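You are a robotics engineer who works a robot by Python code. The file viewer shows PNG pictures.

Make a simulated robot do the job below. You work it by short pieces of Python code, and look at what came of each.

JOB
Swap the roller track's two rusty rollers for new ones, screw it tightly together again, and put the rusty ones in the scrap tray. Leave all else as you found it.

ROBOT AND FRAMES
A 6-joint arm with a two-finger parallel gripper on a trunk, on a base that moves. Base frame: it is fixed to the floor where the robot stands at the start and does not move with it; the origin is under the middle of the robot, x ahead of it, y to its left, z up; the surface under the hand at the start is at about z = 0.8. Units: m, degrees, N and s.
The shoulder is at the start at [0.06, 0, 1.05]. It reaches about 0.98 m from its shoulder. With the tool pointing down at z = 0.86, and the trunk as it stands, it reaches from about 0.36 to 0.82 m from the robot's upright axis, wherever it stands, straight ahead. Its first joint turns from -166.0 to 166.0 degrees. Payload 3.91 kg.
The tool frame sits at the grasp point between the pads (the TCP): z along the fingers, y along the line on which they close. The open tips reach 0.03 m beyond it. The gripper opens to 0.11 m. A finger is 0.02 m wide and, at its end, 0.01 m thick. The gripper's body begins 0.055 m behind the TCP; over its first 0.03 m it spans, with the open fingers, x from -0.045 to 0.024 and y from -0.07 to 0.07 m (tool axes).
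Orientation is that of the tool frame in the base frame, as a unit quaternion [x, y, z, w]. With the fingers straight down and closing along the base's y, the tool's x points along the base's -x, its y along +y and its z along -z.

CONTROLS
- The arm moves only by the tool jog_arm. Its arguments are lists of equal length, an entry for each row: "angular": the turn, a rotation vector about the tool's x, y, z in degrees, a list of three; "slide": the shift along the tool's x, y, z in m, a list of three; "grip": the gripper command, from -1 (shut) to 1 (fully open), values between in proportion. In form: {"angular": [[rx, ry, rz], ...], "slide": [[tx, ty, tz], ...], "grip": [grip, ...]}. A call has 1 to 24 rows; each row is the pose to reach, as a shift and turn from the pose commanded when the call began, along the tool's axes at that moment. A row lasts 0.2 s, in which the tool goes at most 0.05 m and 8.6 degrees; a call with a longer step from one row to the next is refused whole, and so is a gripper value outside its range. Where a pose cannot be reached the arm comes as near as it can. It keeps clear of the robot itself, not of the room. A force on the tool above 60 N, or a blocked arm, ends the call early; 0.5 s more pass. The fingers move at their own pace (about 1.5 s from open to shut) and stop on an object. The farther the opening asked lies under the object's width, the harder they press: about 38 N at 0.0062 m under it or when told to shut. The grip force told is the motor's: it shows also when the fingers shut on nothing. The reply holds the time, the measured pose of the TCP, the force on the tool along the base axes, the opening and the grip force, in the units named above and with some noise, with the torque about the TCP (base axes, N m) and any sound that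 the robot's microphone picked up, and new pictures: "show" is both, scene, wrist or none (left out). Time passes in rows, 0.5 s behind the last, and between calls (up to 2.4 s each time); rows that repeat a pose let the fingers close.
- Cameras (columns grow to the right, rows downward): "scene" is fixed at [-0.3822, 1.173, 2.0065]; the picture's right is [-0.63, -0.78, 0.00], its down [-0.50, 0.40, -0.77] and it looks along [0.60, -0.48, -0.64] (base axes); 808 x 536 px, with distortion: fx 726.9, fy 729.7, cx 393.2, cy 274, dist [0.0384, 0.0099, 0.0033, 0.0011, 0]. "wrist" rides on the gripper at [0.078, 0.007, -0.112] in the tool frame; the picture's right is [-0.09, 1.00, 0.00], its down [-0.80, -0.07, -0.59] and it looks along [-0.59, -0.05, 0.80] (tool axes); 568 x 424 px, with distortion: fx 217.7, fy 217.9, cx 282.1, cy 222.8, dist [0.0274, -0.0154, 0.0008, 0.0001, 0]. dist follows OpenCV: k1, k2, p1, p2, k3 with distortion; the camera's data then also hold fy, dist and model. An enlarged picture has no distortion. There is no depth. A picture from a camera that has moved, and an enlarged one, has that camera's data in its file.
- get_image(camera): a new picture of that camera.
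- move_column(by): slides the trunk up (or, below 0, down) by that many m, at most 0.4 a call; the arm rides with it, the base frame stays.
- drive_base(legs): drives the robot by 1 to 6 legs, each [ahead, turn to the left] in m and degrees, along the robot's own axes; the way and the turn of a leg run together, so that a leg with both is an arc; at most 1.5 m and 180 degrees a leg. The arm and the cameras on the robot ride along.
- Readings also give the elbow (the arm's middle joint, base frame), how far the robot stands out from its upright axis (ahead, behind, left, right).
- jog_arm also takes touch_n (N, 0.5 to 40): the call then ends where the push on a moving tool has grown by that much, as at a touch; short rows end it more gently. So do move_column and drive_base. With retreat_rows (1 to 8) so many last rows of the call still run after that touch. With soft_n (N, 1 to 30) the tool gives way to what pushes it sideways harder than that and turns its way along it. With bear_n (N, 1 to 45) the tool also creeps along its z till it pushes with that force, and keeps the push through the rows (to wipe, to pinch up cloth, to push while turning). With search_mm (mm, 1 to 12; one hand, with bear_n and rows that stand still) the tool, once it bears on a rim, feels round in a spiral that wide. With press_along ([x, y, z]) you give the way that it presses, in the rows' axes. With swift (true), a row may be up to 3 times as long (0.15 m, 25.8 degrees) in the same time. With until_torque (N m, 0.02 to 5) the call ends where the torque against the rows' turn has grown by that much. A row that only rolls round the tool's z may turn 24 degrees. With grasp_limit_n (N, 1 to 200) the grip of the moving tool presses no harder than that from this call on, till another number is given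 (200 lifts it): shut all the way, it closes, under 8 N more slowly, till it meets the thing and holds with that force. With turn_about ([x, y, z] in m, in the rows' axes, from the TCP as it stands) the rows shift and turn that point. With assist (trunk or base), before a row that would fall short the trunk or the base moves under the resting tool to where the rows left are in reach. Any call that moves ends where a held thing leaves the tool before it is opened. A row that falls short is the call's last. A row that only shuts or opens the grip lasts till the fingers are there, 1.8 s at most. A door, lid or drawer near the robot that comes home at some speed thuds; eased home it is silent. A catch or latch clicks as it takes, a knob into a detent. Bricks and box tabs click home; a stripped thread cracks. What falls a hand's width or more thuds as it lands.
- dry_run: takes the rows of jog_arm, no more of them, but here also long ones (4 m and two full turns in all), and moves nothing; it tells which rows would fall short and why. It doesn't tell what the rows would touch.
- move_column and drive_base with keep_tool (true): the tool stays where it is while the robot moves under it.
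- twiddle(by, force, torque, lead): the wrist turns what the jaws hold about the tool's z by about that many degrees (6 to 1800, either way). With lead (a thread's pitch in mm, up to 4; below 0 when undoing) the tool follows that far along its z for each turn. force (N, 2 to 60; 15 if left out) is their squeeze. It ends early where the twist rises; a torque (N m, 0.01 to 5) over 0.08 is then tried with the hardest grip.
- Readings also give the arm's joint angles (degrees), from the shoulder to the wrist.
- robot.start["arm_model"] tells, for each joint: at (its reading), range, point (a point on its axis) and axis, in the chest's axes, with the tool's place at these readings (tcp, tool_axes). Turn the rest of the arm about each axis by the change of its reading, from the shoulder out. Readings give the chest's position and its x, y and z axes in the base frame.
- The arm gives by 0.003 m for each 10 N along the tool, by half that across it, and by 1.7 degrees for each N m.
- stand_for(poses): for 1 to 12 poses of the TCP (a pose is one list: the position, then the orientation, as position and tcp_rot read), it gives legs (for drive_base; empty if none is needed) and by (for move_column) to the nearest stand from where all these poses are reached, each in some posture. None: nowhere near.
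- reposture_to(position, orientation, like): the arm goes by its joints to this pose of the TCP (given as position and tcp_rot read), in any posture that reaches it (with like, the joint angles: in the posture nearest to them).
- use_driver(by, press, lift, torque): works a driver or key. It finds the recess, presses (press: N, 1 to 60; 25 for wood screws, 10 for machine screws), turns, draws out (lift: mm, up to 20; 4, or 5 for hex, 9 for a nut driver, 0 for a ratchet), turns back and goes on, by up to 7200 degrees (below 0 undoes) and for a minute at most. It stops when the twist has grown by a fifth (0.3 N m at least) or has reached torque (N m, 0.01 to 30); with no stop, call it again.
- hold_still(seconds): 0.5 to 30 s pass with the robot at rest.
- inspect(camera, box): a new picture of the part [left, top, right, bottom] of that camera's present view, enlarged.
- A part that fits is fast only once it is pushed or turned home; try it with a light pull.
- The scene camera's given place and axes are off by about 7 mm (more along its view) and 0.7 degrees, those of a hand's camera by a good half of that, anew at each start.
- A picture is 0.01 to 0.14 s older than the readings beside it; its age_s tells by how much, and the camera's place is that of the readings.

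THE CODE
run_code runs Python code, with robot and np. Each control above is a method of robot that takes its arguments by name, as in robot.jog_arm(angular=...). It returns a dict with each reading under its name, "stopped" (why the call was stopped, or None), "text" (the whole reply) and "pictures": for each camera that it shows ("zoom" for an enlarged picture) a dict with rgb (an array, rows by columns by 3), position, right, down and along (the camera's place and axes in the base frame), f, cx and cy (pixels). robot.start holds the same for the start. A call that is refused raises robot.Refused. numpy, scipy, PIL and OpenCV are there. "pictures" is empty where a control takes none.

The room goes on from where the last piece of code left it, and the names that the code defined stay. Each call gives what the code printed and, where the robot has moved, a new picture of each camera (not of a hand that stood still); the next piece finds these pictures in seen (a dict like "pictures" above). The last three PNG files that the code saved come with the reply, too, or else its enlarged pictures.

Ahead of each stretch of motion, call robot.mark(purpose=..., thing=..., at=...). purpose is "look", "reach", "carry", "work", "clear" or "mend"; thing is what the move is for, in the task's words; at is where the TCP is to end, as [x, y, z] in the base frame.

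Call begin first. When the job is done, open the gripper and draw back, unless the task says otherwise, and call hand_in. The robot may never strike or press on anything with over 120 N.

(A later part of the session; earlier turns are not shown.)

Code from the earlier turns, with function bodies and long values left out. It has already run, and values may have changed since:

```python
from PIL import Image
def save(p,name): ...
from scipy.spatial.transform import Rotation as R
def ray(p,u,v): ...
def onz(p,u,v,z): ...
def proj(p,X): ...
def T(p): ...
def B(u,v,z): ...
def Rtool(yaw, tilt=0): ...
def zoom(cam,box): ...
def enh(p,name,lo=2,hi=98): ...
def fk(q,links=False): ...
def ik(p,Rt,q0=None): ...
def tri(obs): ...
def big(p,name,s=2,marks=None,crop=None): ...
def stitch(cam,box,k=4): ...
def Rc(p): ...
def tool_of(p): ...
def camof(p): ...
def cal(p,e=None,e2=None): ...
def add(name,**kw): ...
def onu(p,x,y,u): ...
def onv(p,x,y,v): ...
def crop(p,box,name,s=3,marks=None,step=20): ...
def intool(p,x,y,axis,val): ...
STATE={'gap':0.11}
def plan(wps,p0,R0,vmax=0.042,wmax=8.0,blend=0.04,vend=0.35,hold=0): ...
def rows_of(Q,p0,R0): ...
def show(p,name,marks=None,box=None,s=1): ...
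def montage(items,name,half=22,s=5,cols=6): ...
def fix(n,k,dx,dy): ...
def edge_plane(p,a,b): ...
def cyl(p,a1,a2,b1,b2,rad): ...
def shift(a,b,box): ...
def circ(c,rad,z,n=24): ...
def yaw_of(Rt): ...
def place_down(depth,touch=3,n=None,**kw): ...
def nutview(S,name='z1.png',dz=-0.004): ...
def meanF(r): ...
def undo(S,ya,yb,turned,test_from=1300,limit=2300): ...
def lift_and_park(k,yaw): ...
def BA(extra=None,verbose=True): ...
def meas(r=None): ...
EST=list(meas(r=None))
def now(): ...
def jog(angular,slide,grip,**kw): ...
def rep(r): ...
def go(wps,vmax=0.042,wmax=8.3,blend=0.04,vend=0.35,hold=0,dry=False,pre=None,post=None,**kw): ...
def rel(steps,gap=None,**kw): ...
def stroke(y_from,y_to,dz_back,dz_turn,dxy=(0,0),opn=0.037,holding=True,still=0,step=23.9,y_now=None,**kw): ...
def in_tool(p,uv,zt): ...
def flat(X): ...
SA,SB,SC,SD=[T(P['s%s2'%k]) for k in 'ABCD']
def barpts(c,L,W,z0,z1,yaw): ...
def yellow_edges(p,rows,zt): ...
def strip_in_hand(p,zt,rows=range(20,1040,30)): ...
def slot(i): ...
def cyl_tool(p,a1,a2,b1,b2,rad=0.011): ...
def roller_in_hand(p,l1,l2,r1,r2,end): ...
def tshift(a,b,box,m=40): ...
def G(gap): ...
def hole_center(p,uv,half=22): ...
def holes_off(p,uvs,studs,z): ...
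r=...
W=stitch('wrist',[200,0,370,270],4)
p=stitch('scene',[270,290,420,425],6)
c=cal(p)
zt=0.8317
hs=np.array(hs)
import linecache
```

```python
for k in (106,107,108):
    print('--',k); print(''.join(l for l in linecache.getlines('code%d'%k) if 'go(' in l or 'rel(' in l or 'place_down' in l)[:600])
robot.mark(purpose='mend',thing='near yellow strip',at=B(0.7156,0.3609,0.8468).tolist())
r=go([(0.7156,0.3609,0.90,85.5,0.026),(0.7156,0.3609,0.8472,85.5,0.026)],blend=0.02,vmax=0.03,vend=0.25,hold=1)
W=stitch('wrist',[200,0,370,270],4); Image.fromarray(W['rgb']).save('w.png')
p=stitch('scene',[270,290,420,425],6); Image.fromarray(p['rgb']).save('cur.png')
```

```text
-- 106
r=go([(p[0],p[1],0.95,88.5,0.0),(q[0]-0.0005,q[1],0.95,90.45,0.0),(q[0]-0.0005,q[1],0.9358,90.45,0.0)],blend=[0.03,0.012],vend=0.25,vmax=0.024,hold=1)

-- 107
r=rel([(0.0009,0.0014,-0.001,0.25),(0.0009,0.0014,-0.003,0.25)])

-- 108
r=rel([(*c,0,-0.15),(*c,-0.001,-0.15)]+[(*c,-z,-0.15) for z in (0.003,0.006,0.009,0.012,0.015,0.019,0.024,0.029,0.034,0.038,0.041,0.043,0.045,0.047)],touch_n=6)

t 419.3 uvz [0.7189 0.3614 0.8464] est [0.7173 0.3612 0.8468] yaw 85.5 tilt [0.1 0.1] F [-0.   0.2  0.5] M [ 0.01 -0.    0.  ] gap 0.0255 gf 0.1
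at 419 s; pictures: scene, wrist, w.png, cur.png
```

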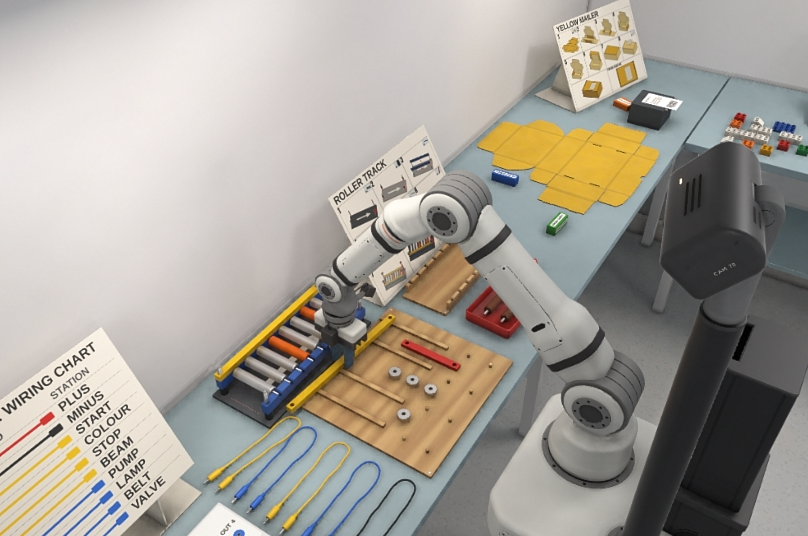

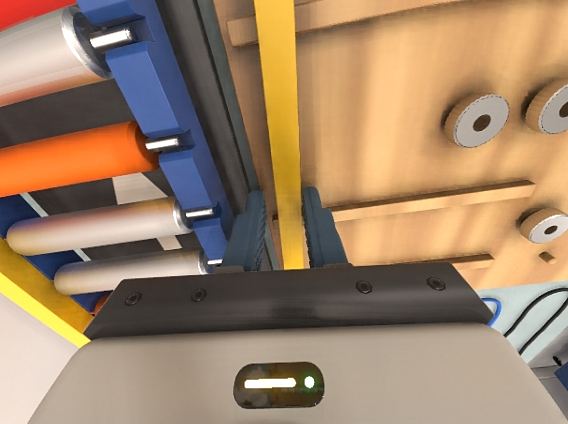

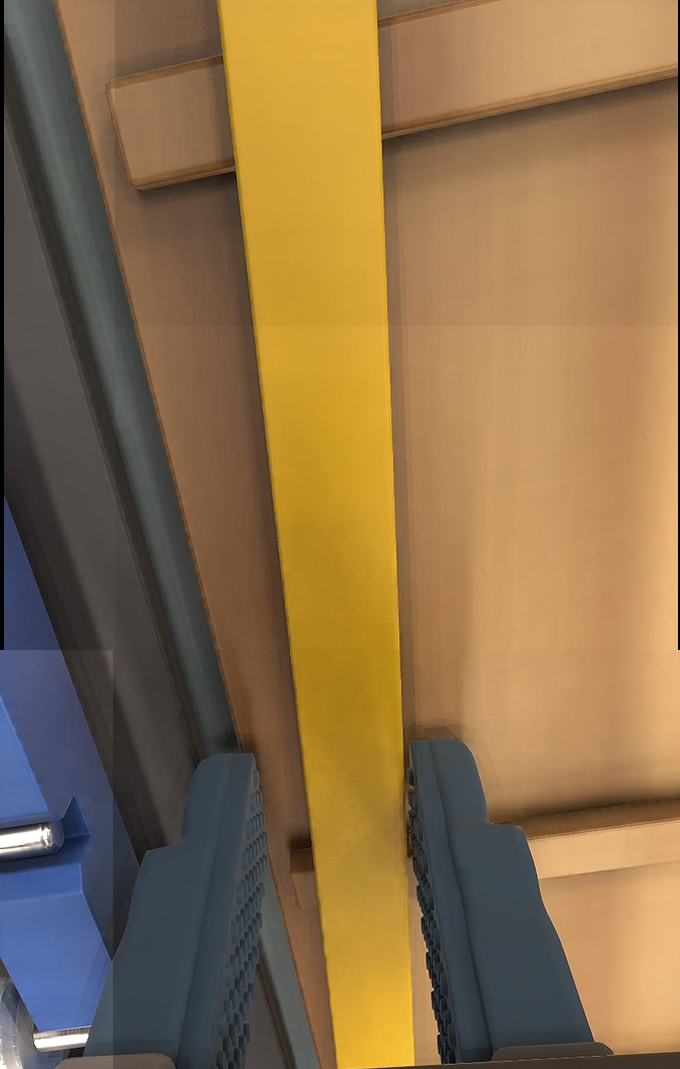

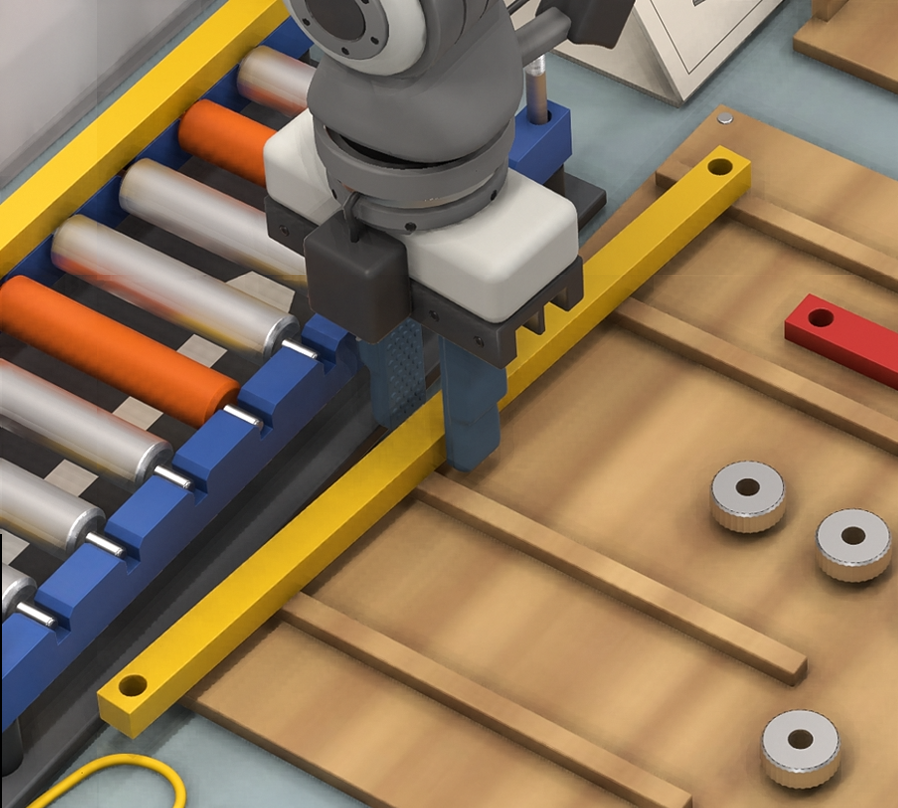

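```python
EST[0]=B(0.7187,0.3614,0.8465)
r=rel([(-0.003,-0.0003,0.0003),(-0.003,-0.0003,0.0003,0,0.0)])
robot.mark(purpose='carry',thing='near yellow strip',at=B(0.761,0.3995,0.888).tolist())
r=rel([(0,0,0.004),(0,0,0.011),(0,0,0.02)])
W=stitch('wrist',[200,0,370,270],4); Image.fromarray(W['rgb']).save('w.png')
p=stitch('scene',[270,280,420,425],6); Image.fromarray(p['rgb']).save('cur.png')
print(strip_in_hand(W,0.016))
```

```text
t 420.1 uvz [0.7164 0.3626 0.8472] est [0.7159 0.3616 0.8469] yaw 85.5 tilt [0.1 0.1] F [ 0.5 -0.4  0.4] M [-0.03 -0.01 -0.01] gap 0.015 gf 37.8
t 421.1 uvz [0.7154 0.3622 0.8645] est [0.7157 0.3618 0.8661] yaw 85.5 tilt [0.1 0. ] F [ 0.4 -0.3 -1.5] M [-0.01  0.01  0.03] gap 0.015 gf 37.9
edges y at x=0 -8.062625115111386 7.413114010895972 width 15.47573912600736 angles [-0.0311  0.5052]
(np.float64(-0.0003247555521077067), np.float64(0.23705826041407219))
at 421 s; pictures: scene, wrist, w.png, cur.png
```

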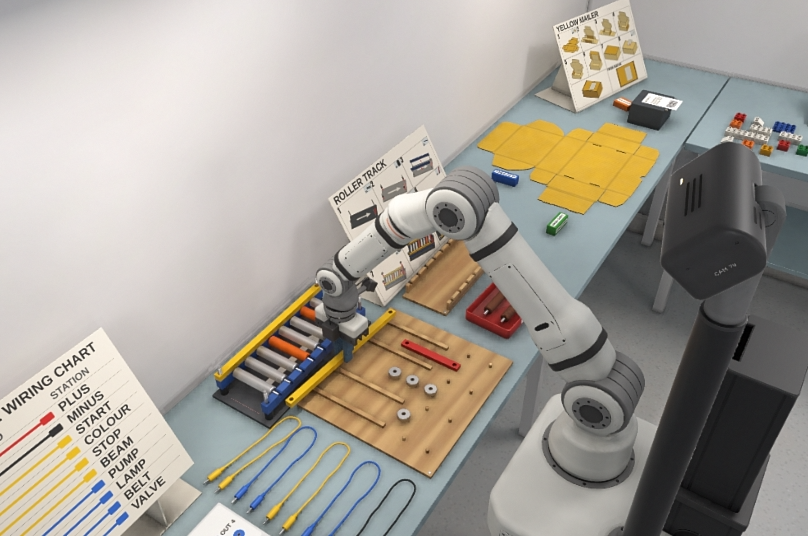

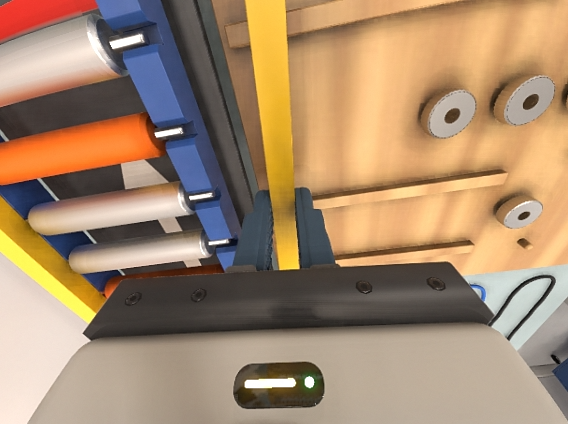

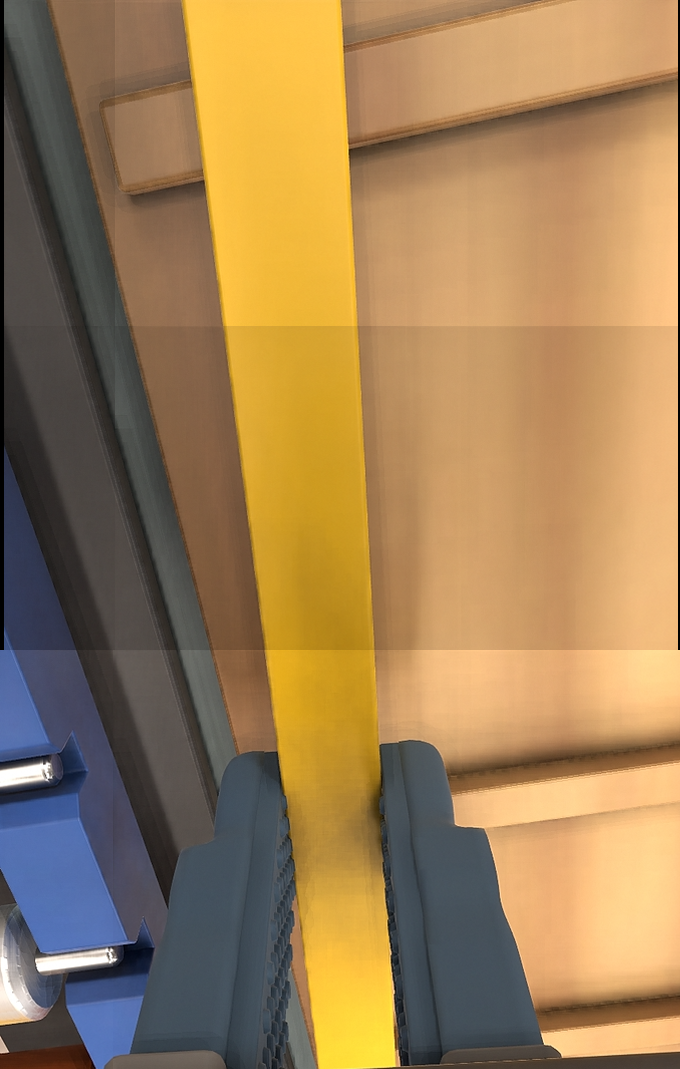

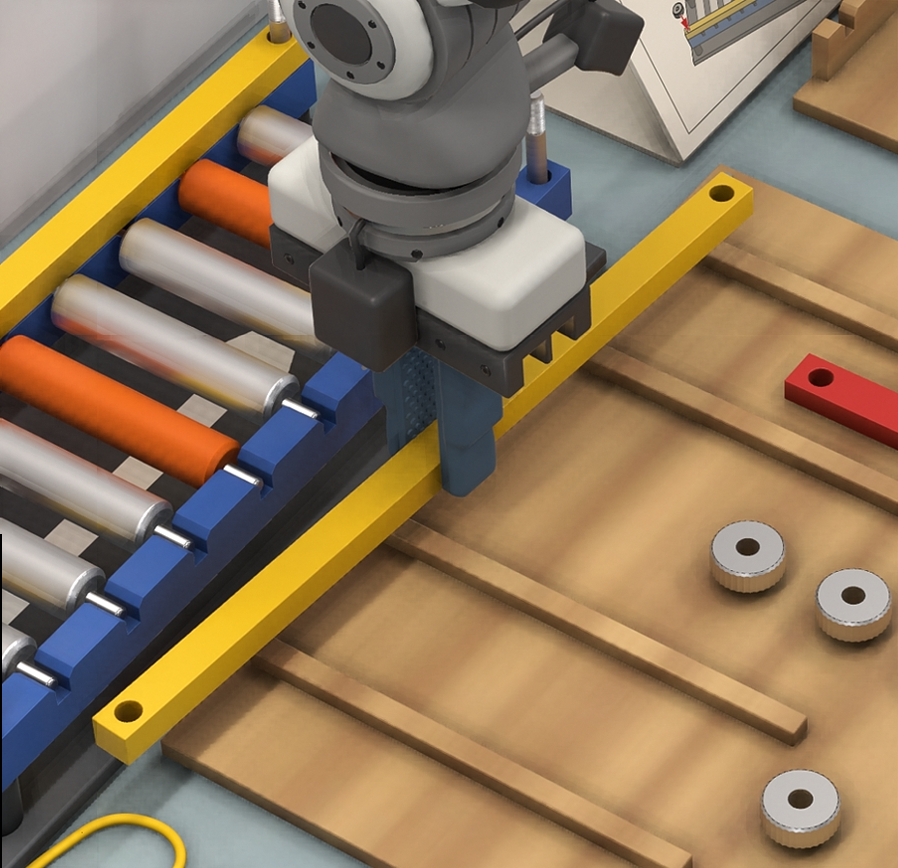

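```python
r=go([(0.7157,0.3618,0.944,88.5,0.0),(0.7608,0.4002,0.944,90.55,0.0),(0.7608,0.4002,0.9345,90.55,0.0)],blend=[0.02,0.008],vend=0.25,vmax=0.014,hold=1)
p=stitch('scene',[200,250,380,420],6); Image.fromarray(p['rgb']).save('cur.png')
```

```text
t 422.8 uvz [0.7141 0.3614 0.923 ] est [0.7141 0.3614 0.923 ] yaw 88.0 tilt [0.1 0.1] F [-0.2  0.2  0.1] M [ 0.02 -0.01  0.03] gap 0.0 gf 25.8 STOP stopped in row 7: the held thing left the tool; the commanded pose is
at 423 s; pictures: scene, wrist, cur.png
```

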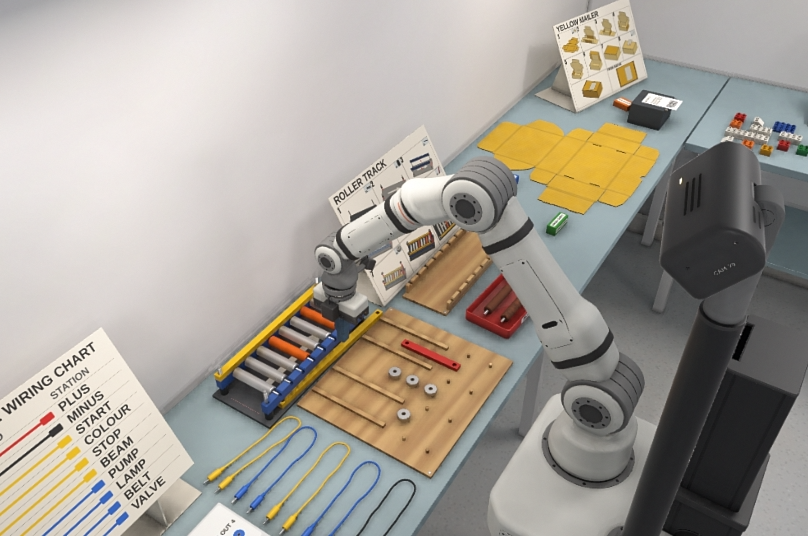

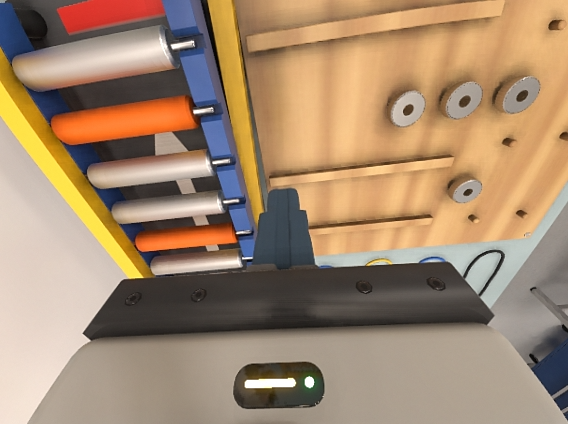

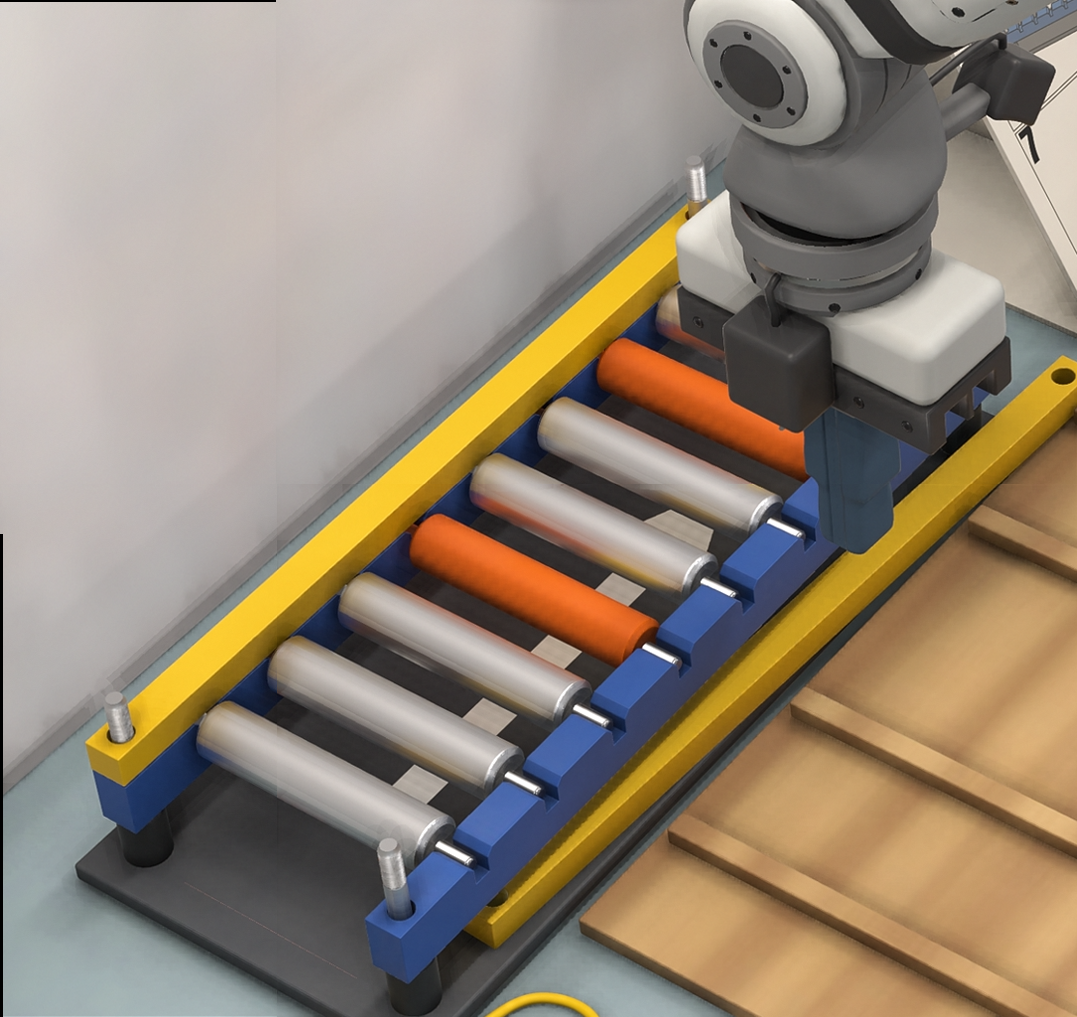

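```python
Whold=W
print(r['text'][-200:])
names=[k for k,v in list(globals().items()) if isinstance(v,dict) and 'rgb' in v]
print([(k,globals()[k].get('cam'),globals()[k]['rgb'].shape[:2],T(np.array(globals()[k]['position'])).round(3).tolist()) for k in names if globals()[k].get('cam')=='wrist' and globals()[k]['rgb'].shape[0]>1000])
D1=stitch('scene',[265,295,400,425],6); Image.fromarray(D1['rgb']).save('cur.png')
D2=stitch('wrist',[160,0,340,270],4); Image.fromarray(D2['rgb']).save('w.png')
```

```text
0035, 0.3599, 1.0495]
chest axes: [[0.951, 0.3093, -0.0005], [-0.3093, 0.951, 0.0001], [0.0005, 0.0001, 1.0]]
stopped in row 7: the held thing left the tool; the commanded pose is now the measured one
[('H1', 'wrist', (1272, 2456), [0.52, 0.265, 1.141]), ('c1', 'wrist', (1272, 2456), [0.52, 0.263, 1.138]), ('H2', 'wrist', (1191, 2146), [0.794, 0.319, 1.047]), ('c2', 'wrist', (1191, 2146), [0.798, 0.32, 1.044]), ('H4', 'wrist', (1028, 1695), [0.677, 0.573, 1.053]), ('c4', 'wrist', (1028, 1695), [0.678, 0.571, 1.05]), ('H7', 'wrist', (1071, 2146), [0.826, 0.189, 1.022]), ('R1', 'wrist', (1069, 680), [0.747, 0.241, 1.013]), ('R2', 'wrist', (1069, 680), [0.748, 0.241, 1.013]), ('R3', 'wrist', (1069, 680), [0.747, 0.241, 1.046]), ('R4', 'wrist', (1069, 680), [0.493, 0.242, 0.952]), ('F1', 'wrist', (1069, 680), [0.877, 0.322, 0.999]), ('F2', 'wrist', (1080, 1086), [0.878, 0.32, 1.0]), ('F3', 'wrist', (1080, 1086), [0.88, 0.322, 1.047]), ('F4', 'wrist', (1080, 1086), [0.657, 0.279, 0.96]), ('G1', 'wrist', (1069, 680), [0.754, 0.321, 0.999]), ('G2', 'wrist', (1079, 1085), [0.754, 0.321, 0.999]), ('G3', 'wrist', (1079, 1085), [0.756, 0.321, 1.048]), ('G4', 'wrist', (1387, 1568), [0.699, 0.283, 0.96]), ('cg3', 'wrist', (1079, 1085), [0.758, 0.321, 1.045]), ('F5', 'wrist', (1080,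 1086), [0.656, 0.28, 0.96]), ('F6', 'wrist', (1080, 1086), [0.879, 0.321, 1.047]), ('M1', 'wrist', (1366, 699), [0.753, 0.298, 1.067]), ('cm', 'wrist', (1366, 699), [0.756, 0.298, 1.064]), ('M2', 'wrist', (1263, 1045), [0.66, 0.261, 0.975]), ('M3', 'wrist', (1263, 1045), [0.642, 0.26, 0.975]), ('M4', 'wrist', (1263, 847), [0.667, 0.259, 0.976]), ('M5', 'wrist', (1263, 847), [0.67, 0.26, 0.973]), ('M6', 'wrist', (1069, 680), [0.649, 0.261, 0.967]), ('M7', 'wrist', (1069, 680), [0.653, 0.282, 0.98]), ('W', 'wrist', (1069, 680), [0.702, 0.285, 0.976]), ('Whold', 'wrist', (1069, 680), [0.702, 0.285, 0.976])]
at 423 s; pictures: cur.png, w.png
```

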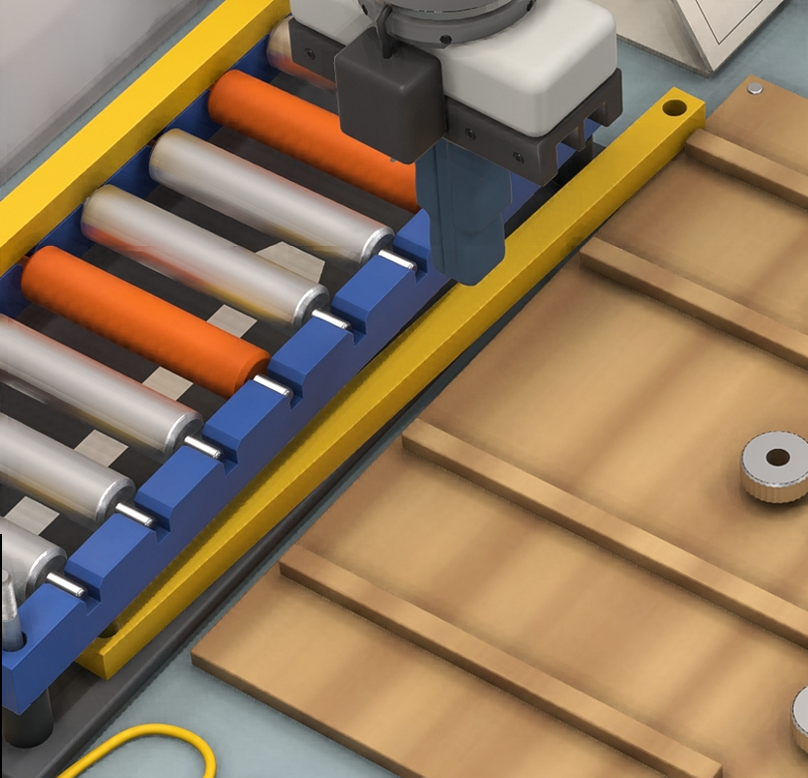

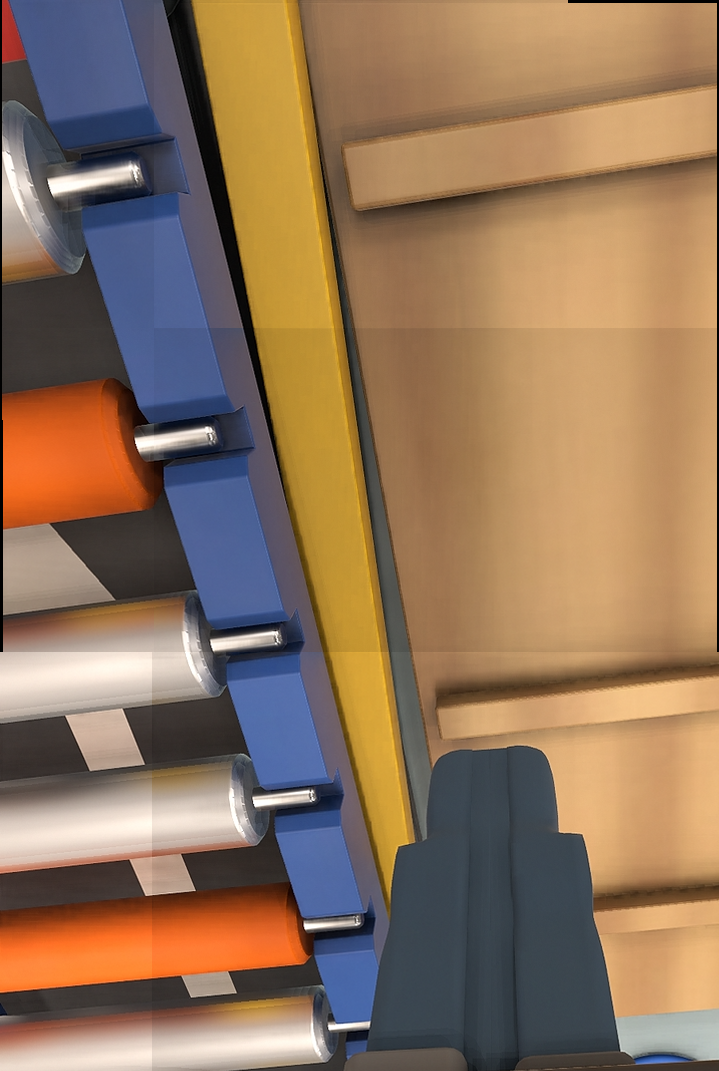

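```python
for k in ['F1','F2','F3','F4','G1','G2','G3','G4','F5','F6','M7','Whold']:
    P=globals()[k]
    try:
        E=yellow_edges(P,range(20,700,20),0.016)
        w=(E[:,1,1]-E[:,0,1]); x=E[:,0,0]
        ok=np.abs(w-np.median(w))<0.001
        f=np.polyfit(x[ok],w[ok],1)
        print(k,'width at x=0 %.2f at x=0.08 %.2f'%(f[1]*1e3,(f[1]+0.08*f[0])*1e3),'n',ok.sum(),'x range',x.min().round(3),x.max().round(3))
    except Exception as e: print(k,e)
Z1=zoom('scene',[262,385,262+67,385+44]); Z2=zoom('scene',[345,300,345+67,300+44])
Image.fromarray(Z1['rgb']).save('z1.png'); Image.fromarray(Z2['rgb']).save('z2.png')
```

```text
F1 width at x=0 15.83 at x=0.08 15.79 n 34 x range 0.027 0.098
F2 width at x=0 15.87 at x=0.08 15.90 n 34 x range 0.028 0.099
F3 width at x=0 15.71 at x=0.08 15.80 n 34 x range 0.028 0.099
F4 width at x=0 15.90 at x=0.08 15.99 n 34 x range 0.028 0.099
G1 width at x=0 15.93 at x=0.08 15.94 n 34 x range 0.026 0.098
G2 width at x=0 15.81 at x=0.08 15.88 n 34 x range 0.028 0.099
G3 width at x=0 15.79 at x=0.08 15.85 n 34 x range 0.028 0.099
G4 width at x=0 16.12 at x=0.08 16.03 n 31 x range 0.038 0.099
F5 width at x=0 15.99 at x=0.08 15.92 n 34 x range 0.028 0.099
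F6 width at x=0 15.61 at x=0.08 15.76 n 34 x range 0.028 0.099
M7 width at x=0 16.41 at x=0.08 15.92 n 34 x range 0.029 0.098
Whold width at x=0 16.15 at x=0.08 16.22 n 34 x range 0.026 0.098
at 423 s; pictures: z1.png, z2.png
```

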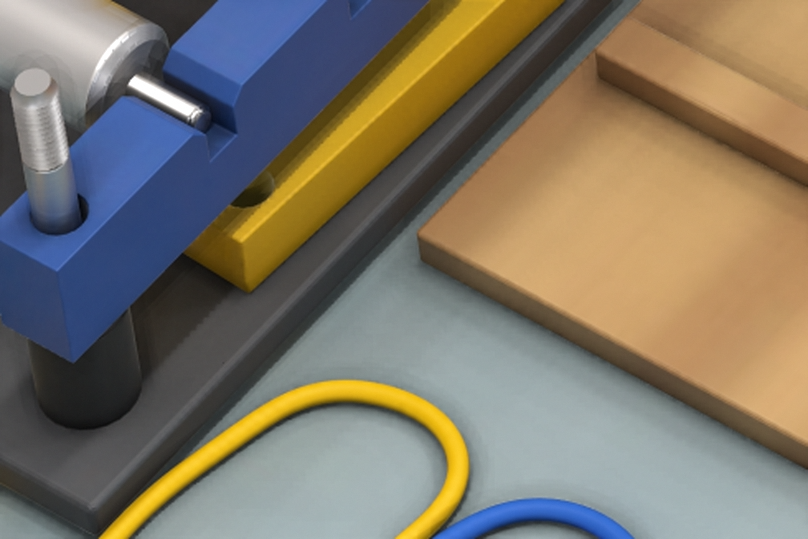

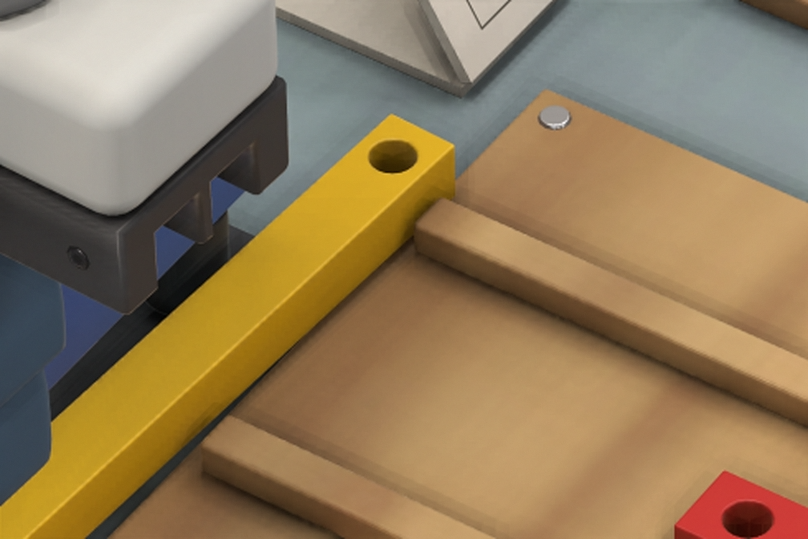

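```python
c1_=cal(Z1); c2_=cal(Z2)
def tz(c,uv,z): return T(onz(c,*uv,z))
for z in (0.8218,0.8238,0.8258):
    a=tz(c1_,(241,237),z); b=tz(c2_,(454,146),0.8238); b2=tz(c2_,(393,115),0.8238); h=tz(c2_,(392,156),0.8238)
    print(z,'left near top',a,'right near',b,'right far',b2,'hole',h,'len',np.linalg.norm(a-b))
print('board corner top',tz(c1_,(419,235),0.8098),'bottom',T(onu(c1_,420,262,tz(c1_,(419,235),0.8098)[0])))
print('bearer L end top',tz(c1_,(598,52),0.8177),'bearer R ends',tz(c2_,(416,218),0.8177),tz(c2_,(441,197),0.8177),tz(c2_,(203,446),0.8177))
print('board right corner',tz(c2_,(546,91),0.8098))
print('rail near top corner',tz(c1_,(57,270),0.859),'bottom',T(onu(c1_,73,361,tz(c1_,(57,270),0.859)[0])))
for z in (0.8078,0.8098,0.8118): print('plate corner',z,tz(c1_,(97,505),z),'plate edge',tz(c1_,(600,10),z),'strip bottom',tz(c1_,(247,290),z))
Z3=zoom('wrist',[235,175,235+95,175+100]); Image.fromarray(Z3['rgb']).save('z1.png')
Z4=zoom('scene',[322,305,322+67,305+44]); Image.fromarray(Z4['rgb']).save('z2.png')
```

```text
0.8218 left near top [0.7528 0.5298 0.8218] right near [0.7336 0.1829 0.8238] right far [0.7488 0.182  0.8238] hole [0.7422 0.192  0.8238] len 0.34739196497902297
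0.8238 left near top [0.7515 0.5309 0.8238] right near [0.7336 0.1829 0.8238] right far [0.7488 0.182  0.8238] hole [0.7422 0.192  0.8238] len 0.34850333253714816
0.8258 left near top [0.7503 0.5321 0.8258] right near [0.7336 0.1829 0.8238] right far [0.7488 0.182  0.8238] hole [0.7422 0.192  0.8238] len 0.3496312226048961
board corner top [0.7346 0.5053 0.8098] bottom [0.7346 0.5059 0.8032]
bearer L end top [0.7297 0.4602 0.8177] bearer R ends [0.732  0.1988 0.8177] [0.7313 0.1911 0.8177] [0.7304 0.2736 0.8177]
board right corner [0.7359 0.1469 0.8098]
rail near top corner [0.7504 0.5741 0.859 ] bottom [0.7504 0.5742 0.8355]
plate corner 0.8078 [0.7441 0.58   0.8078] plate edge [0.7416 0.4457 0.8078] strip bottom [0.7531 0.53   0.8078]
plate corner 0.8098 [0.7429 0.5811 0.8098] plate edge [0.7404 0.447  0.8098] strip bottom [0.7518 0.5312 0.8098]
plate corner 0.8118 [0.7417 0.5822 0.8118] plate edge [0.7392 0.4483 0.8118] strip bottom [0.7506 0.5324 0.8118]
at 423 s; pictures: z1.png, z2.png
```

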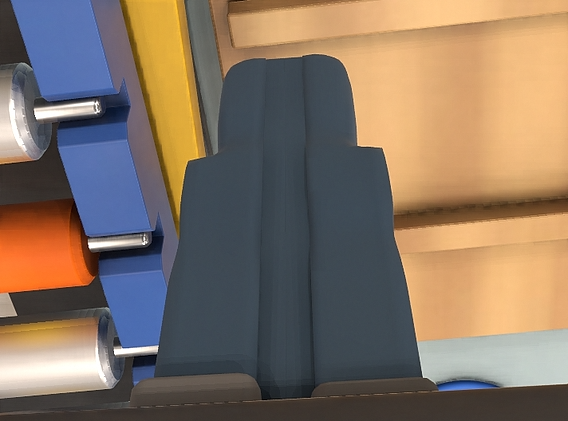

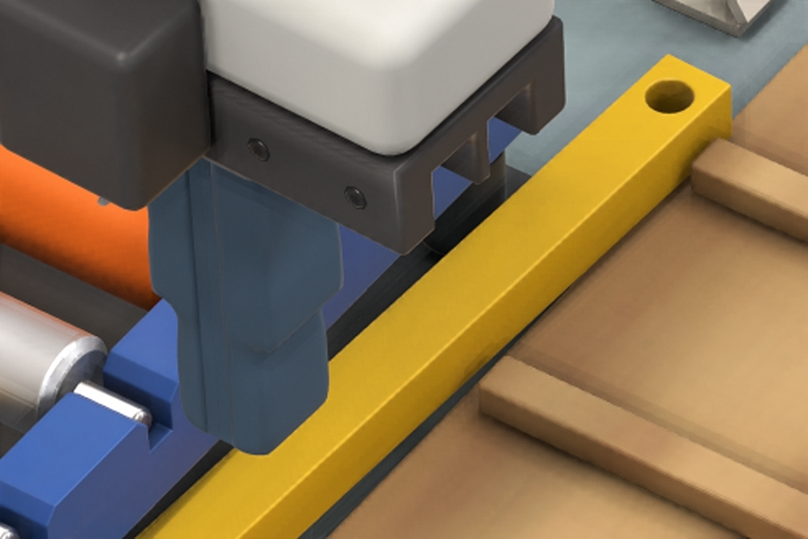

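```python
print('chart foot',tz(c2_,(465,92),0.8035))
UAX=B(1,0,0)-B(0,0,0)
def R6(yaw,lean): return R.from_rotvec(UAX*lean,degrees=True).as_matrix()@Rtool(yaw+18).as_matrix()
def rows6(Q):
    p0,R0=now(); ang=[];sl=[];gr=[]
    for q in Q:
        ang.append(R.from_matrix(R0.T@R6(q[3],q[5])).as_rotvec(degrees=True).tolist())
        sl.append((R0.T@(B(*q[:3])-p0)).tolist()); gr.append(G(q[4]))
    return dict(angular=ang,slide=sl,grip=gr)
LEAN=8.0; YG=-92.95
tipg=np.array([0.7431,0.212,0.812]); ax=np.array([0,-np.sin(np.radians(LEAN)),np.cos(np.radians(LEAN))])
tcpg=tipg+0.028*ax; print(tcpg, tcpg+0.055*ax)
p0,R0=now(); print(T(p0),yaw_of(R0))
print(robot.stand_for(poses=[list(B(*tcpg))+list(R.from_matrix(R6(YG,LEAN)).as_quat())])['text'])
# hand outline over the scene picture
Rg=R6(YG,LEAN); P=[B(*tcpg)+Rg@np.array([x,y,z]) for x in (-0.045,0.024) for y in (-0.061,0.061) for z in (-0.055,-0.085)]
print(np.array([T(q) for q in P]))
E=stitch('scene',[325,255,425,335],6); ce=cal(E); show(ce,'cur.png',np.array([B(*tipg),B(*SD)]))
```

```text
chart foot [0.7533 0.1503 0.8035]
[0.7431 0.2081 0.8397] [0.7431 0.2004 0.8942]
[0.7141 0.3614 0.923 ] 87.98274092298031
legs: []
by: 0.0
[[0.6799 0.1591 0.8884]
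 [0.6799 0.1549 0.9181]
 [0.8017 0.1528 0.8875]
 [0.8017 0.1487 0.9172]
 [0.6834 0.2273 0.898 ]
 [0.6834 0.2231 0.9277]
 [0.8053 0.2211 0.8971]
 [0.8053 0.2169 0.9268]]
at 423 s; pictures: scene, wrist, cur.png
```

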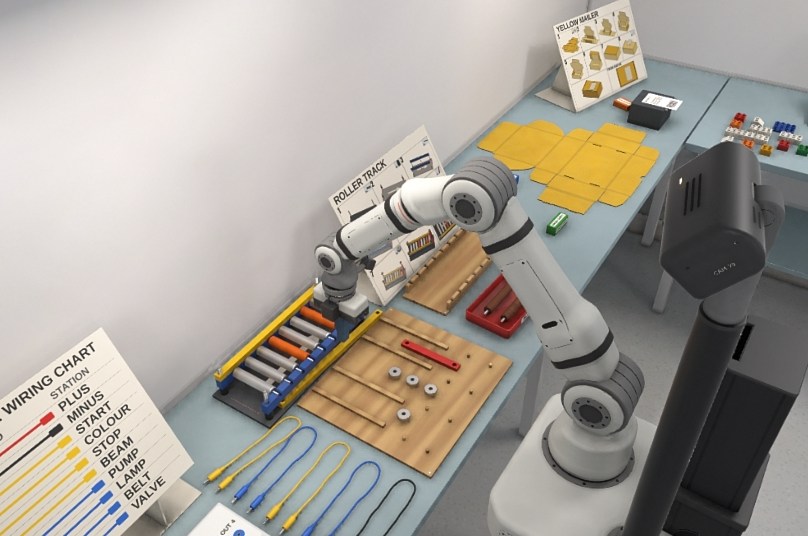

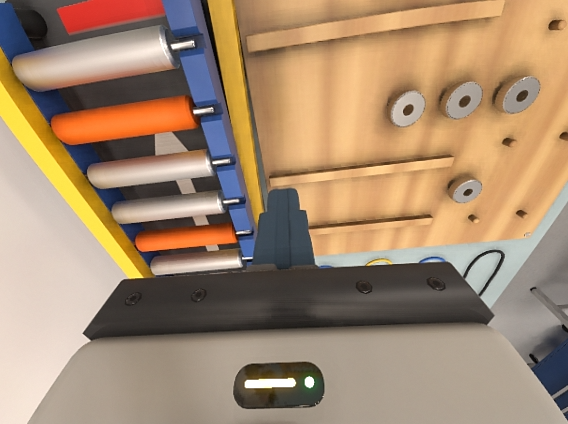

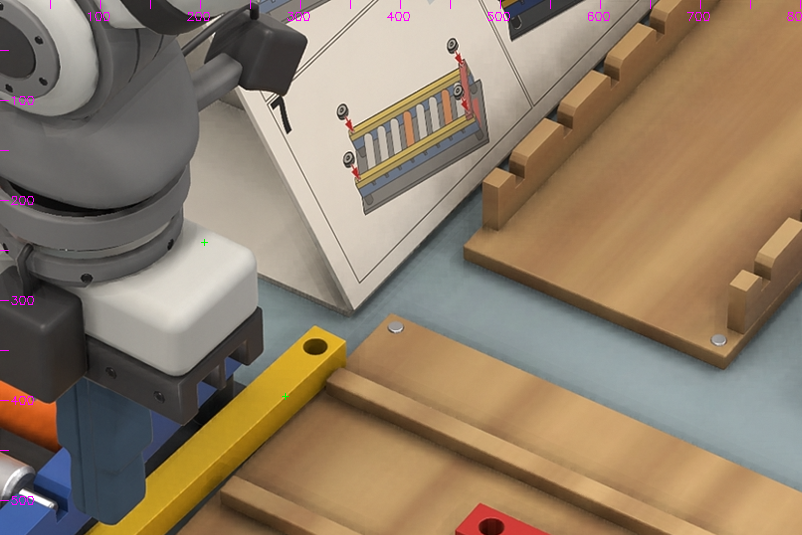

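```python
robot.mark(purpose='mend',thing='near yellow strip',at=B(*tcpg).tolist())
top=tcpg+0.095*ax
r=go([(0.716,0.26,0.938,-22,0.02),(top[0],top[1],top[2],YG,0.026)],blend=0.05,vend=0.9)
hov=tcpg+0.056*ax
Q=[(*(top+(hov-top)*s),YG,0.026,LEAN*min(1,s*1.4)) for s in (0.25,0.55,0.85,1,1)]
r=jog(**rows6(Q)); STATE['gap']=0.026
W=stitch('wrist',[215,90,355,260],4); cw=cal(W)
def rect(vc,z):
    out=[]
    for du in (0.013,0.023,-0.013,-0.023):
        for dv in (-0.01,0.01): out.append(B(0.7431+du,vc+dv,z))
    return out
show(cw,'w.png',np.array(rect(0.212,0.812)+[B(*SD),B(0.7535,0.2246,0.859),B(0.7715,0.2246,0.859),B(0.732,0.1988,0.8177),B(0.7422,0.192,0.8238)]))
E=stitch('scene',[315,265,415,345],6); show(cal(E),'cur.png',None)
```

```text
t 428.3 uvz [0.7408 0.1977 0.9343] est [0.7417 0.1967 0.9341] yaw -93.3 tilt [ 0.3 -0.1] F [ 0.7 -1.5 -0.3] M [-0.01 -0.04  0.02] gap 0.0307 gf 0.1
t 429.6 uvz [0.746  0.1981 0.896 ] est [0.7442 0.1995 0.8955] yaw -92.9 tilt [8.  0.1] F [ 0.  -0.5 -0.5] M [-0.01  0.    0.03] gap 0.0258 gf 0.1
at 430 s; pictures: scene, wrist, w.png, cur.png
```

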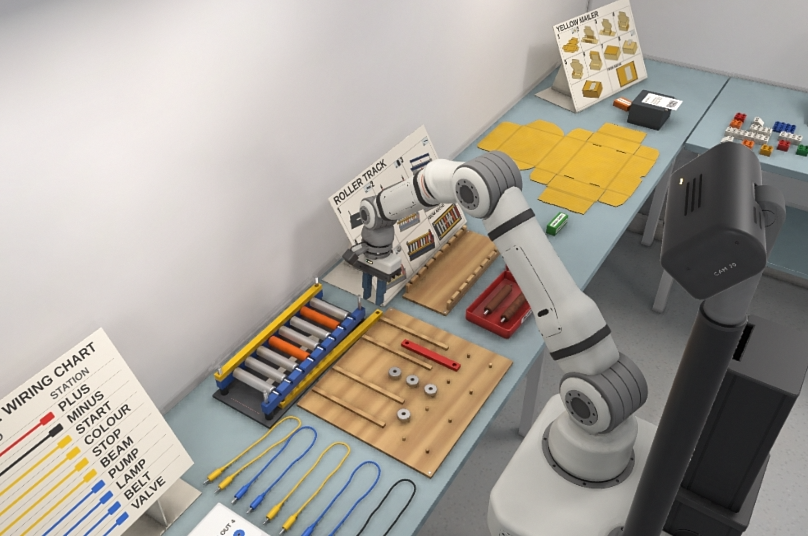

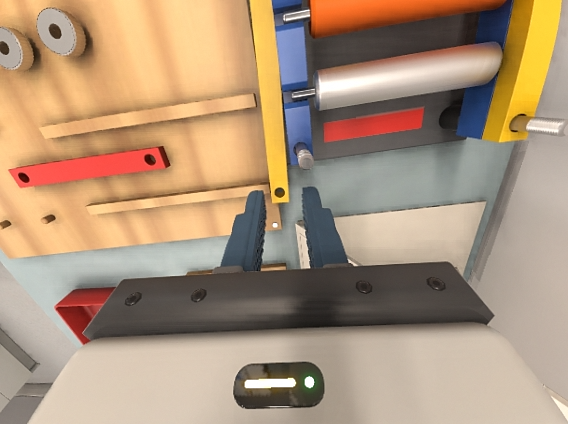

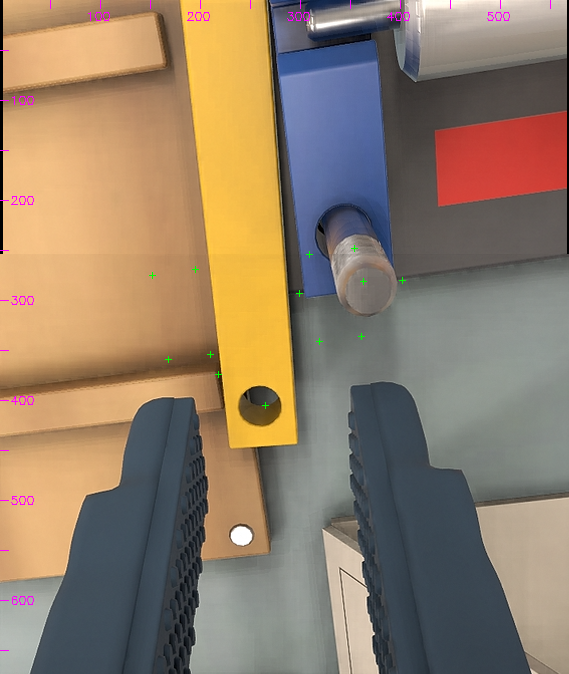

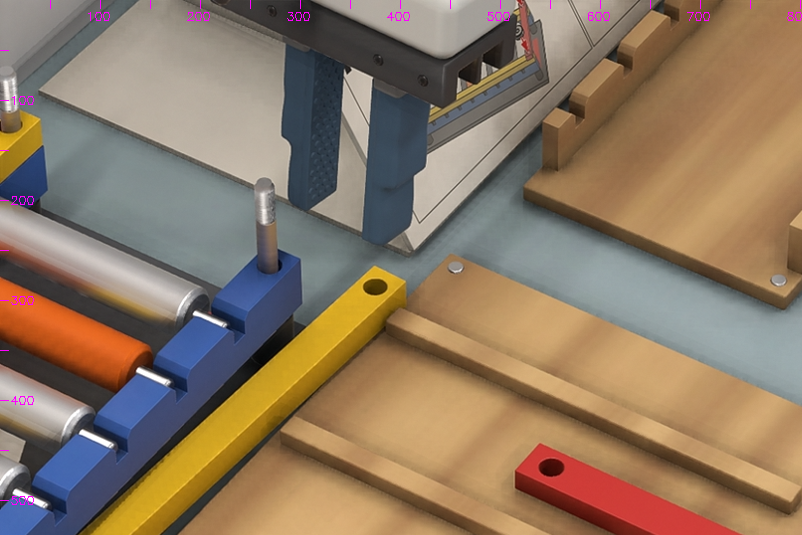

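```python
pt,Rt=tool_of(W); print(T(pt))
hh=hole_center(W,(259,405),26)[0]; hW=T(onz(cw,*hh,0.8238)); print('hole',hW, 'stud',T(onz(cw,366,285,SD[2])),'rail end',T(onz(cw,304,297,0.859)))
d=np.array([hW[0]+0.001,tcpg[1],tcpg[2]])-T(pt); print(d)
steps=[d+ax*s for s in (0.052,0.046,0.040,0.032,0.024,0.016,0.010,0.006,0.003,0.0)]
r=rel([tuple(s) for s in steps],touch_n=3)
W=stitch('wrist',[215,90,355,260],4); Image.fromarray(W['rgb']).save('w.png')
E=stitch('scene',[315,265,415,345],6); Image.fromarray(E['rgb']).save('cur.png')
```

```text
[0.7467 0.1984 0.8952]
hole [0.741  0.1921 0.8238] stud [0.7627 0.2342 0.9007] rail end [0.7543 0.2237 0.859 ]
[-0.0046  0.0097 -0.0554]
t 432.5 uvz [0.7377 0.2085 0.8405] est [0.7388 0.2089 0.8403] yaw -92.8 tilt [7.9 0.2] F [0.8 0.1 0. ] M [-0.01  0.   -0.03] gap 0.0258 gf 0.0
at 432 s; pictures: scene, wrist, w.png, cur.png
```

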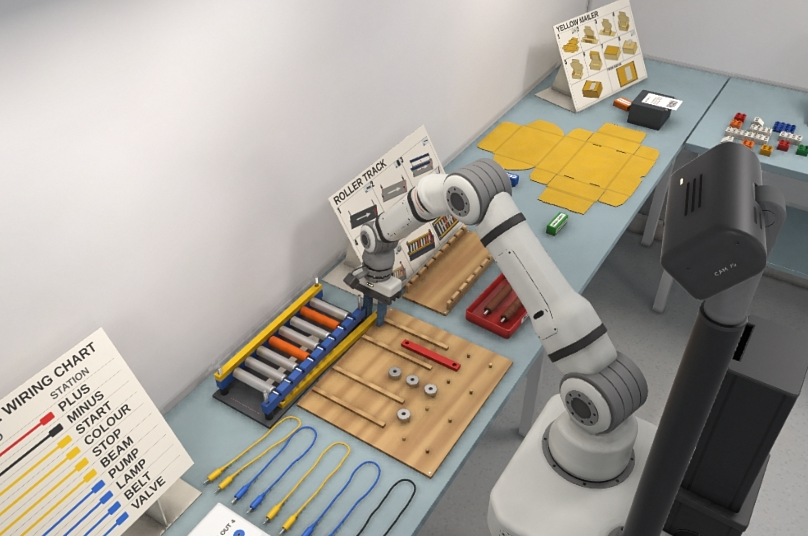

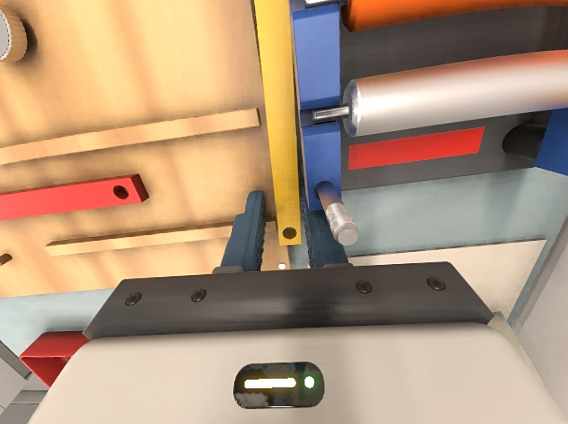

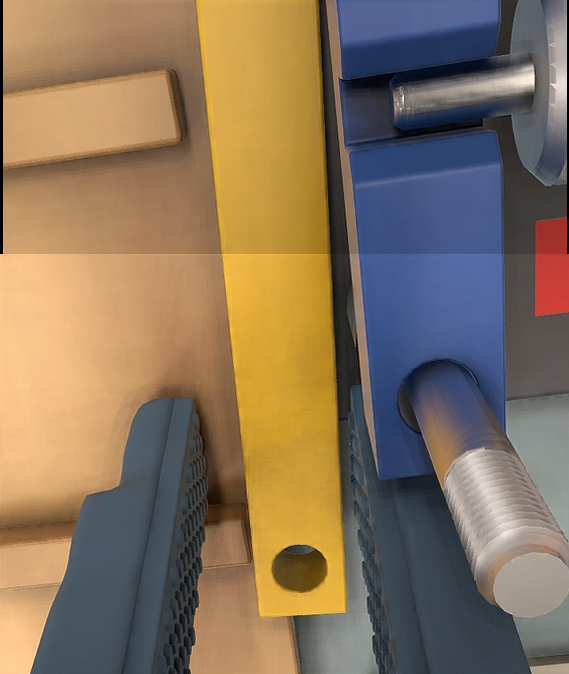

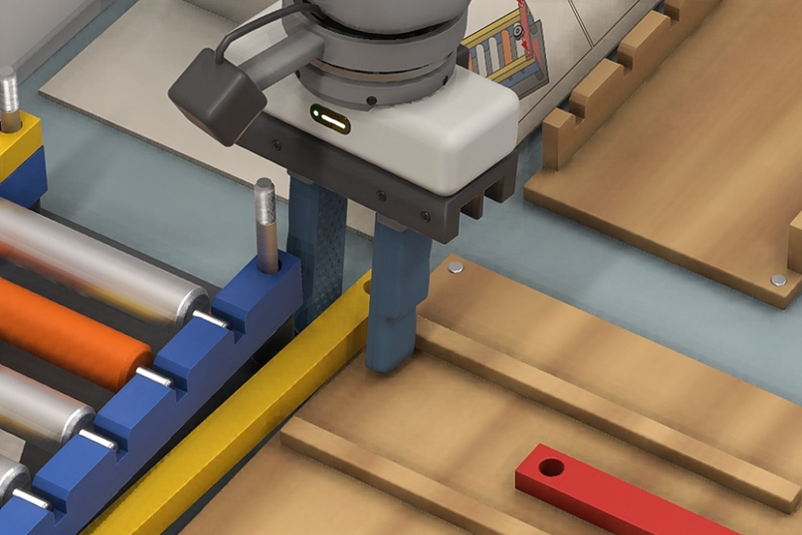

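```python
r=rel([(0.0025,0,0),(0.0025,0,0,0,0.0)])
r=rel([(0,0,0.002),(0,0,0.004),(0,0,0.006)],touch_n=6)
Z1b=zoom('scene',[262,385,262+67,385+44]); Image.fromarray(Z1b['rgb']).save('z1.png')
W=stitch('wrist',[215,0,355,260],4); Image.fromarray(W['rgb']).save('w.png')
```

```text
t 433.4 uvz [0.7405 0.2093 0.8395] est [0.7411 0.209  0.84  ] yaw -92.9 tilt [7.9 0.1] F [1.4 0.6 1.4] M [ 0.    0.01 -0.03] gap 0.0151 gf 38.1
t 434.9 uvz [0.7404 0.2092 0.8464] est [0.7408 0.2091 0.8462] yaw -92.9 tilt [7.7 0.1] F [ 0.5  0.4 -0.9] M [-0.1   0.03  0.  ] gap 0.0151 gf 38.1
at 435 s; pictures: scene, wrist, z1.png, w.png
```

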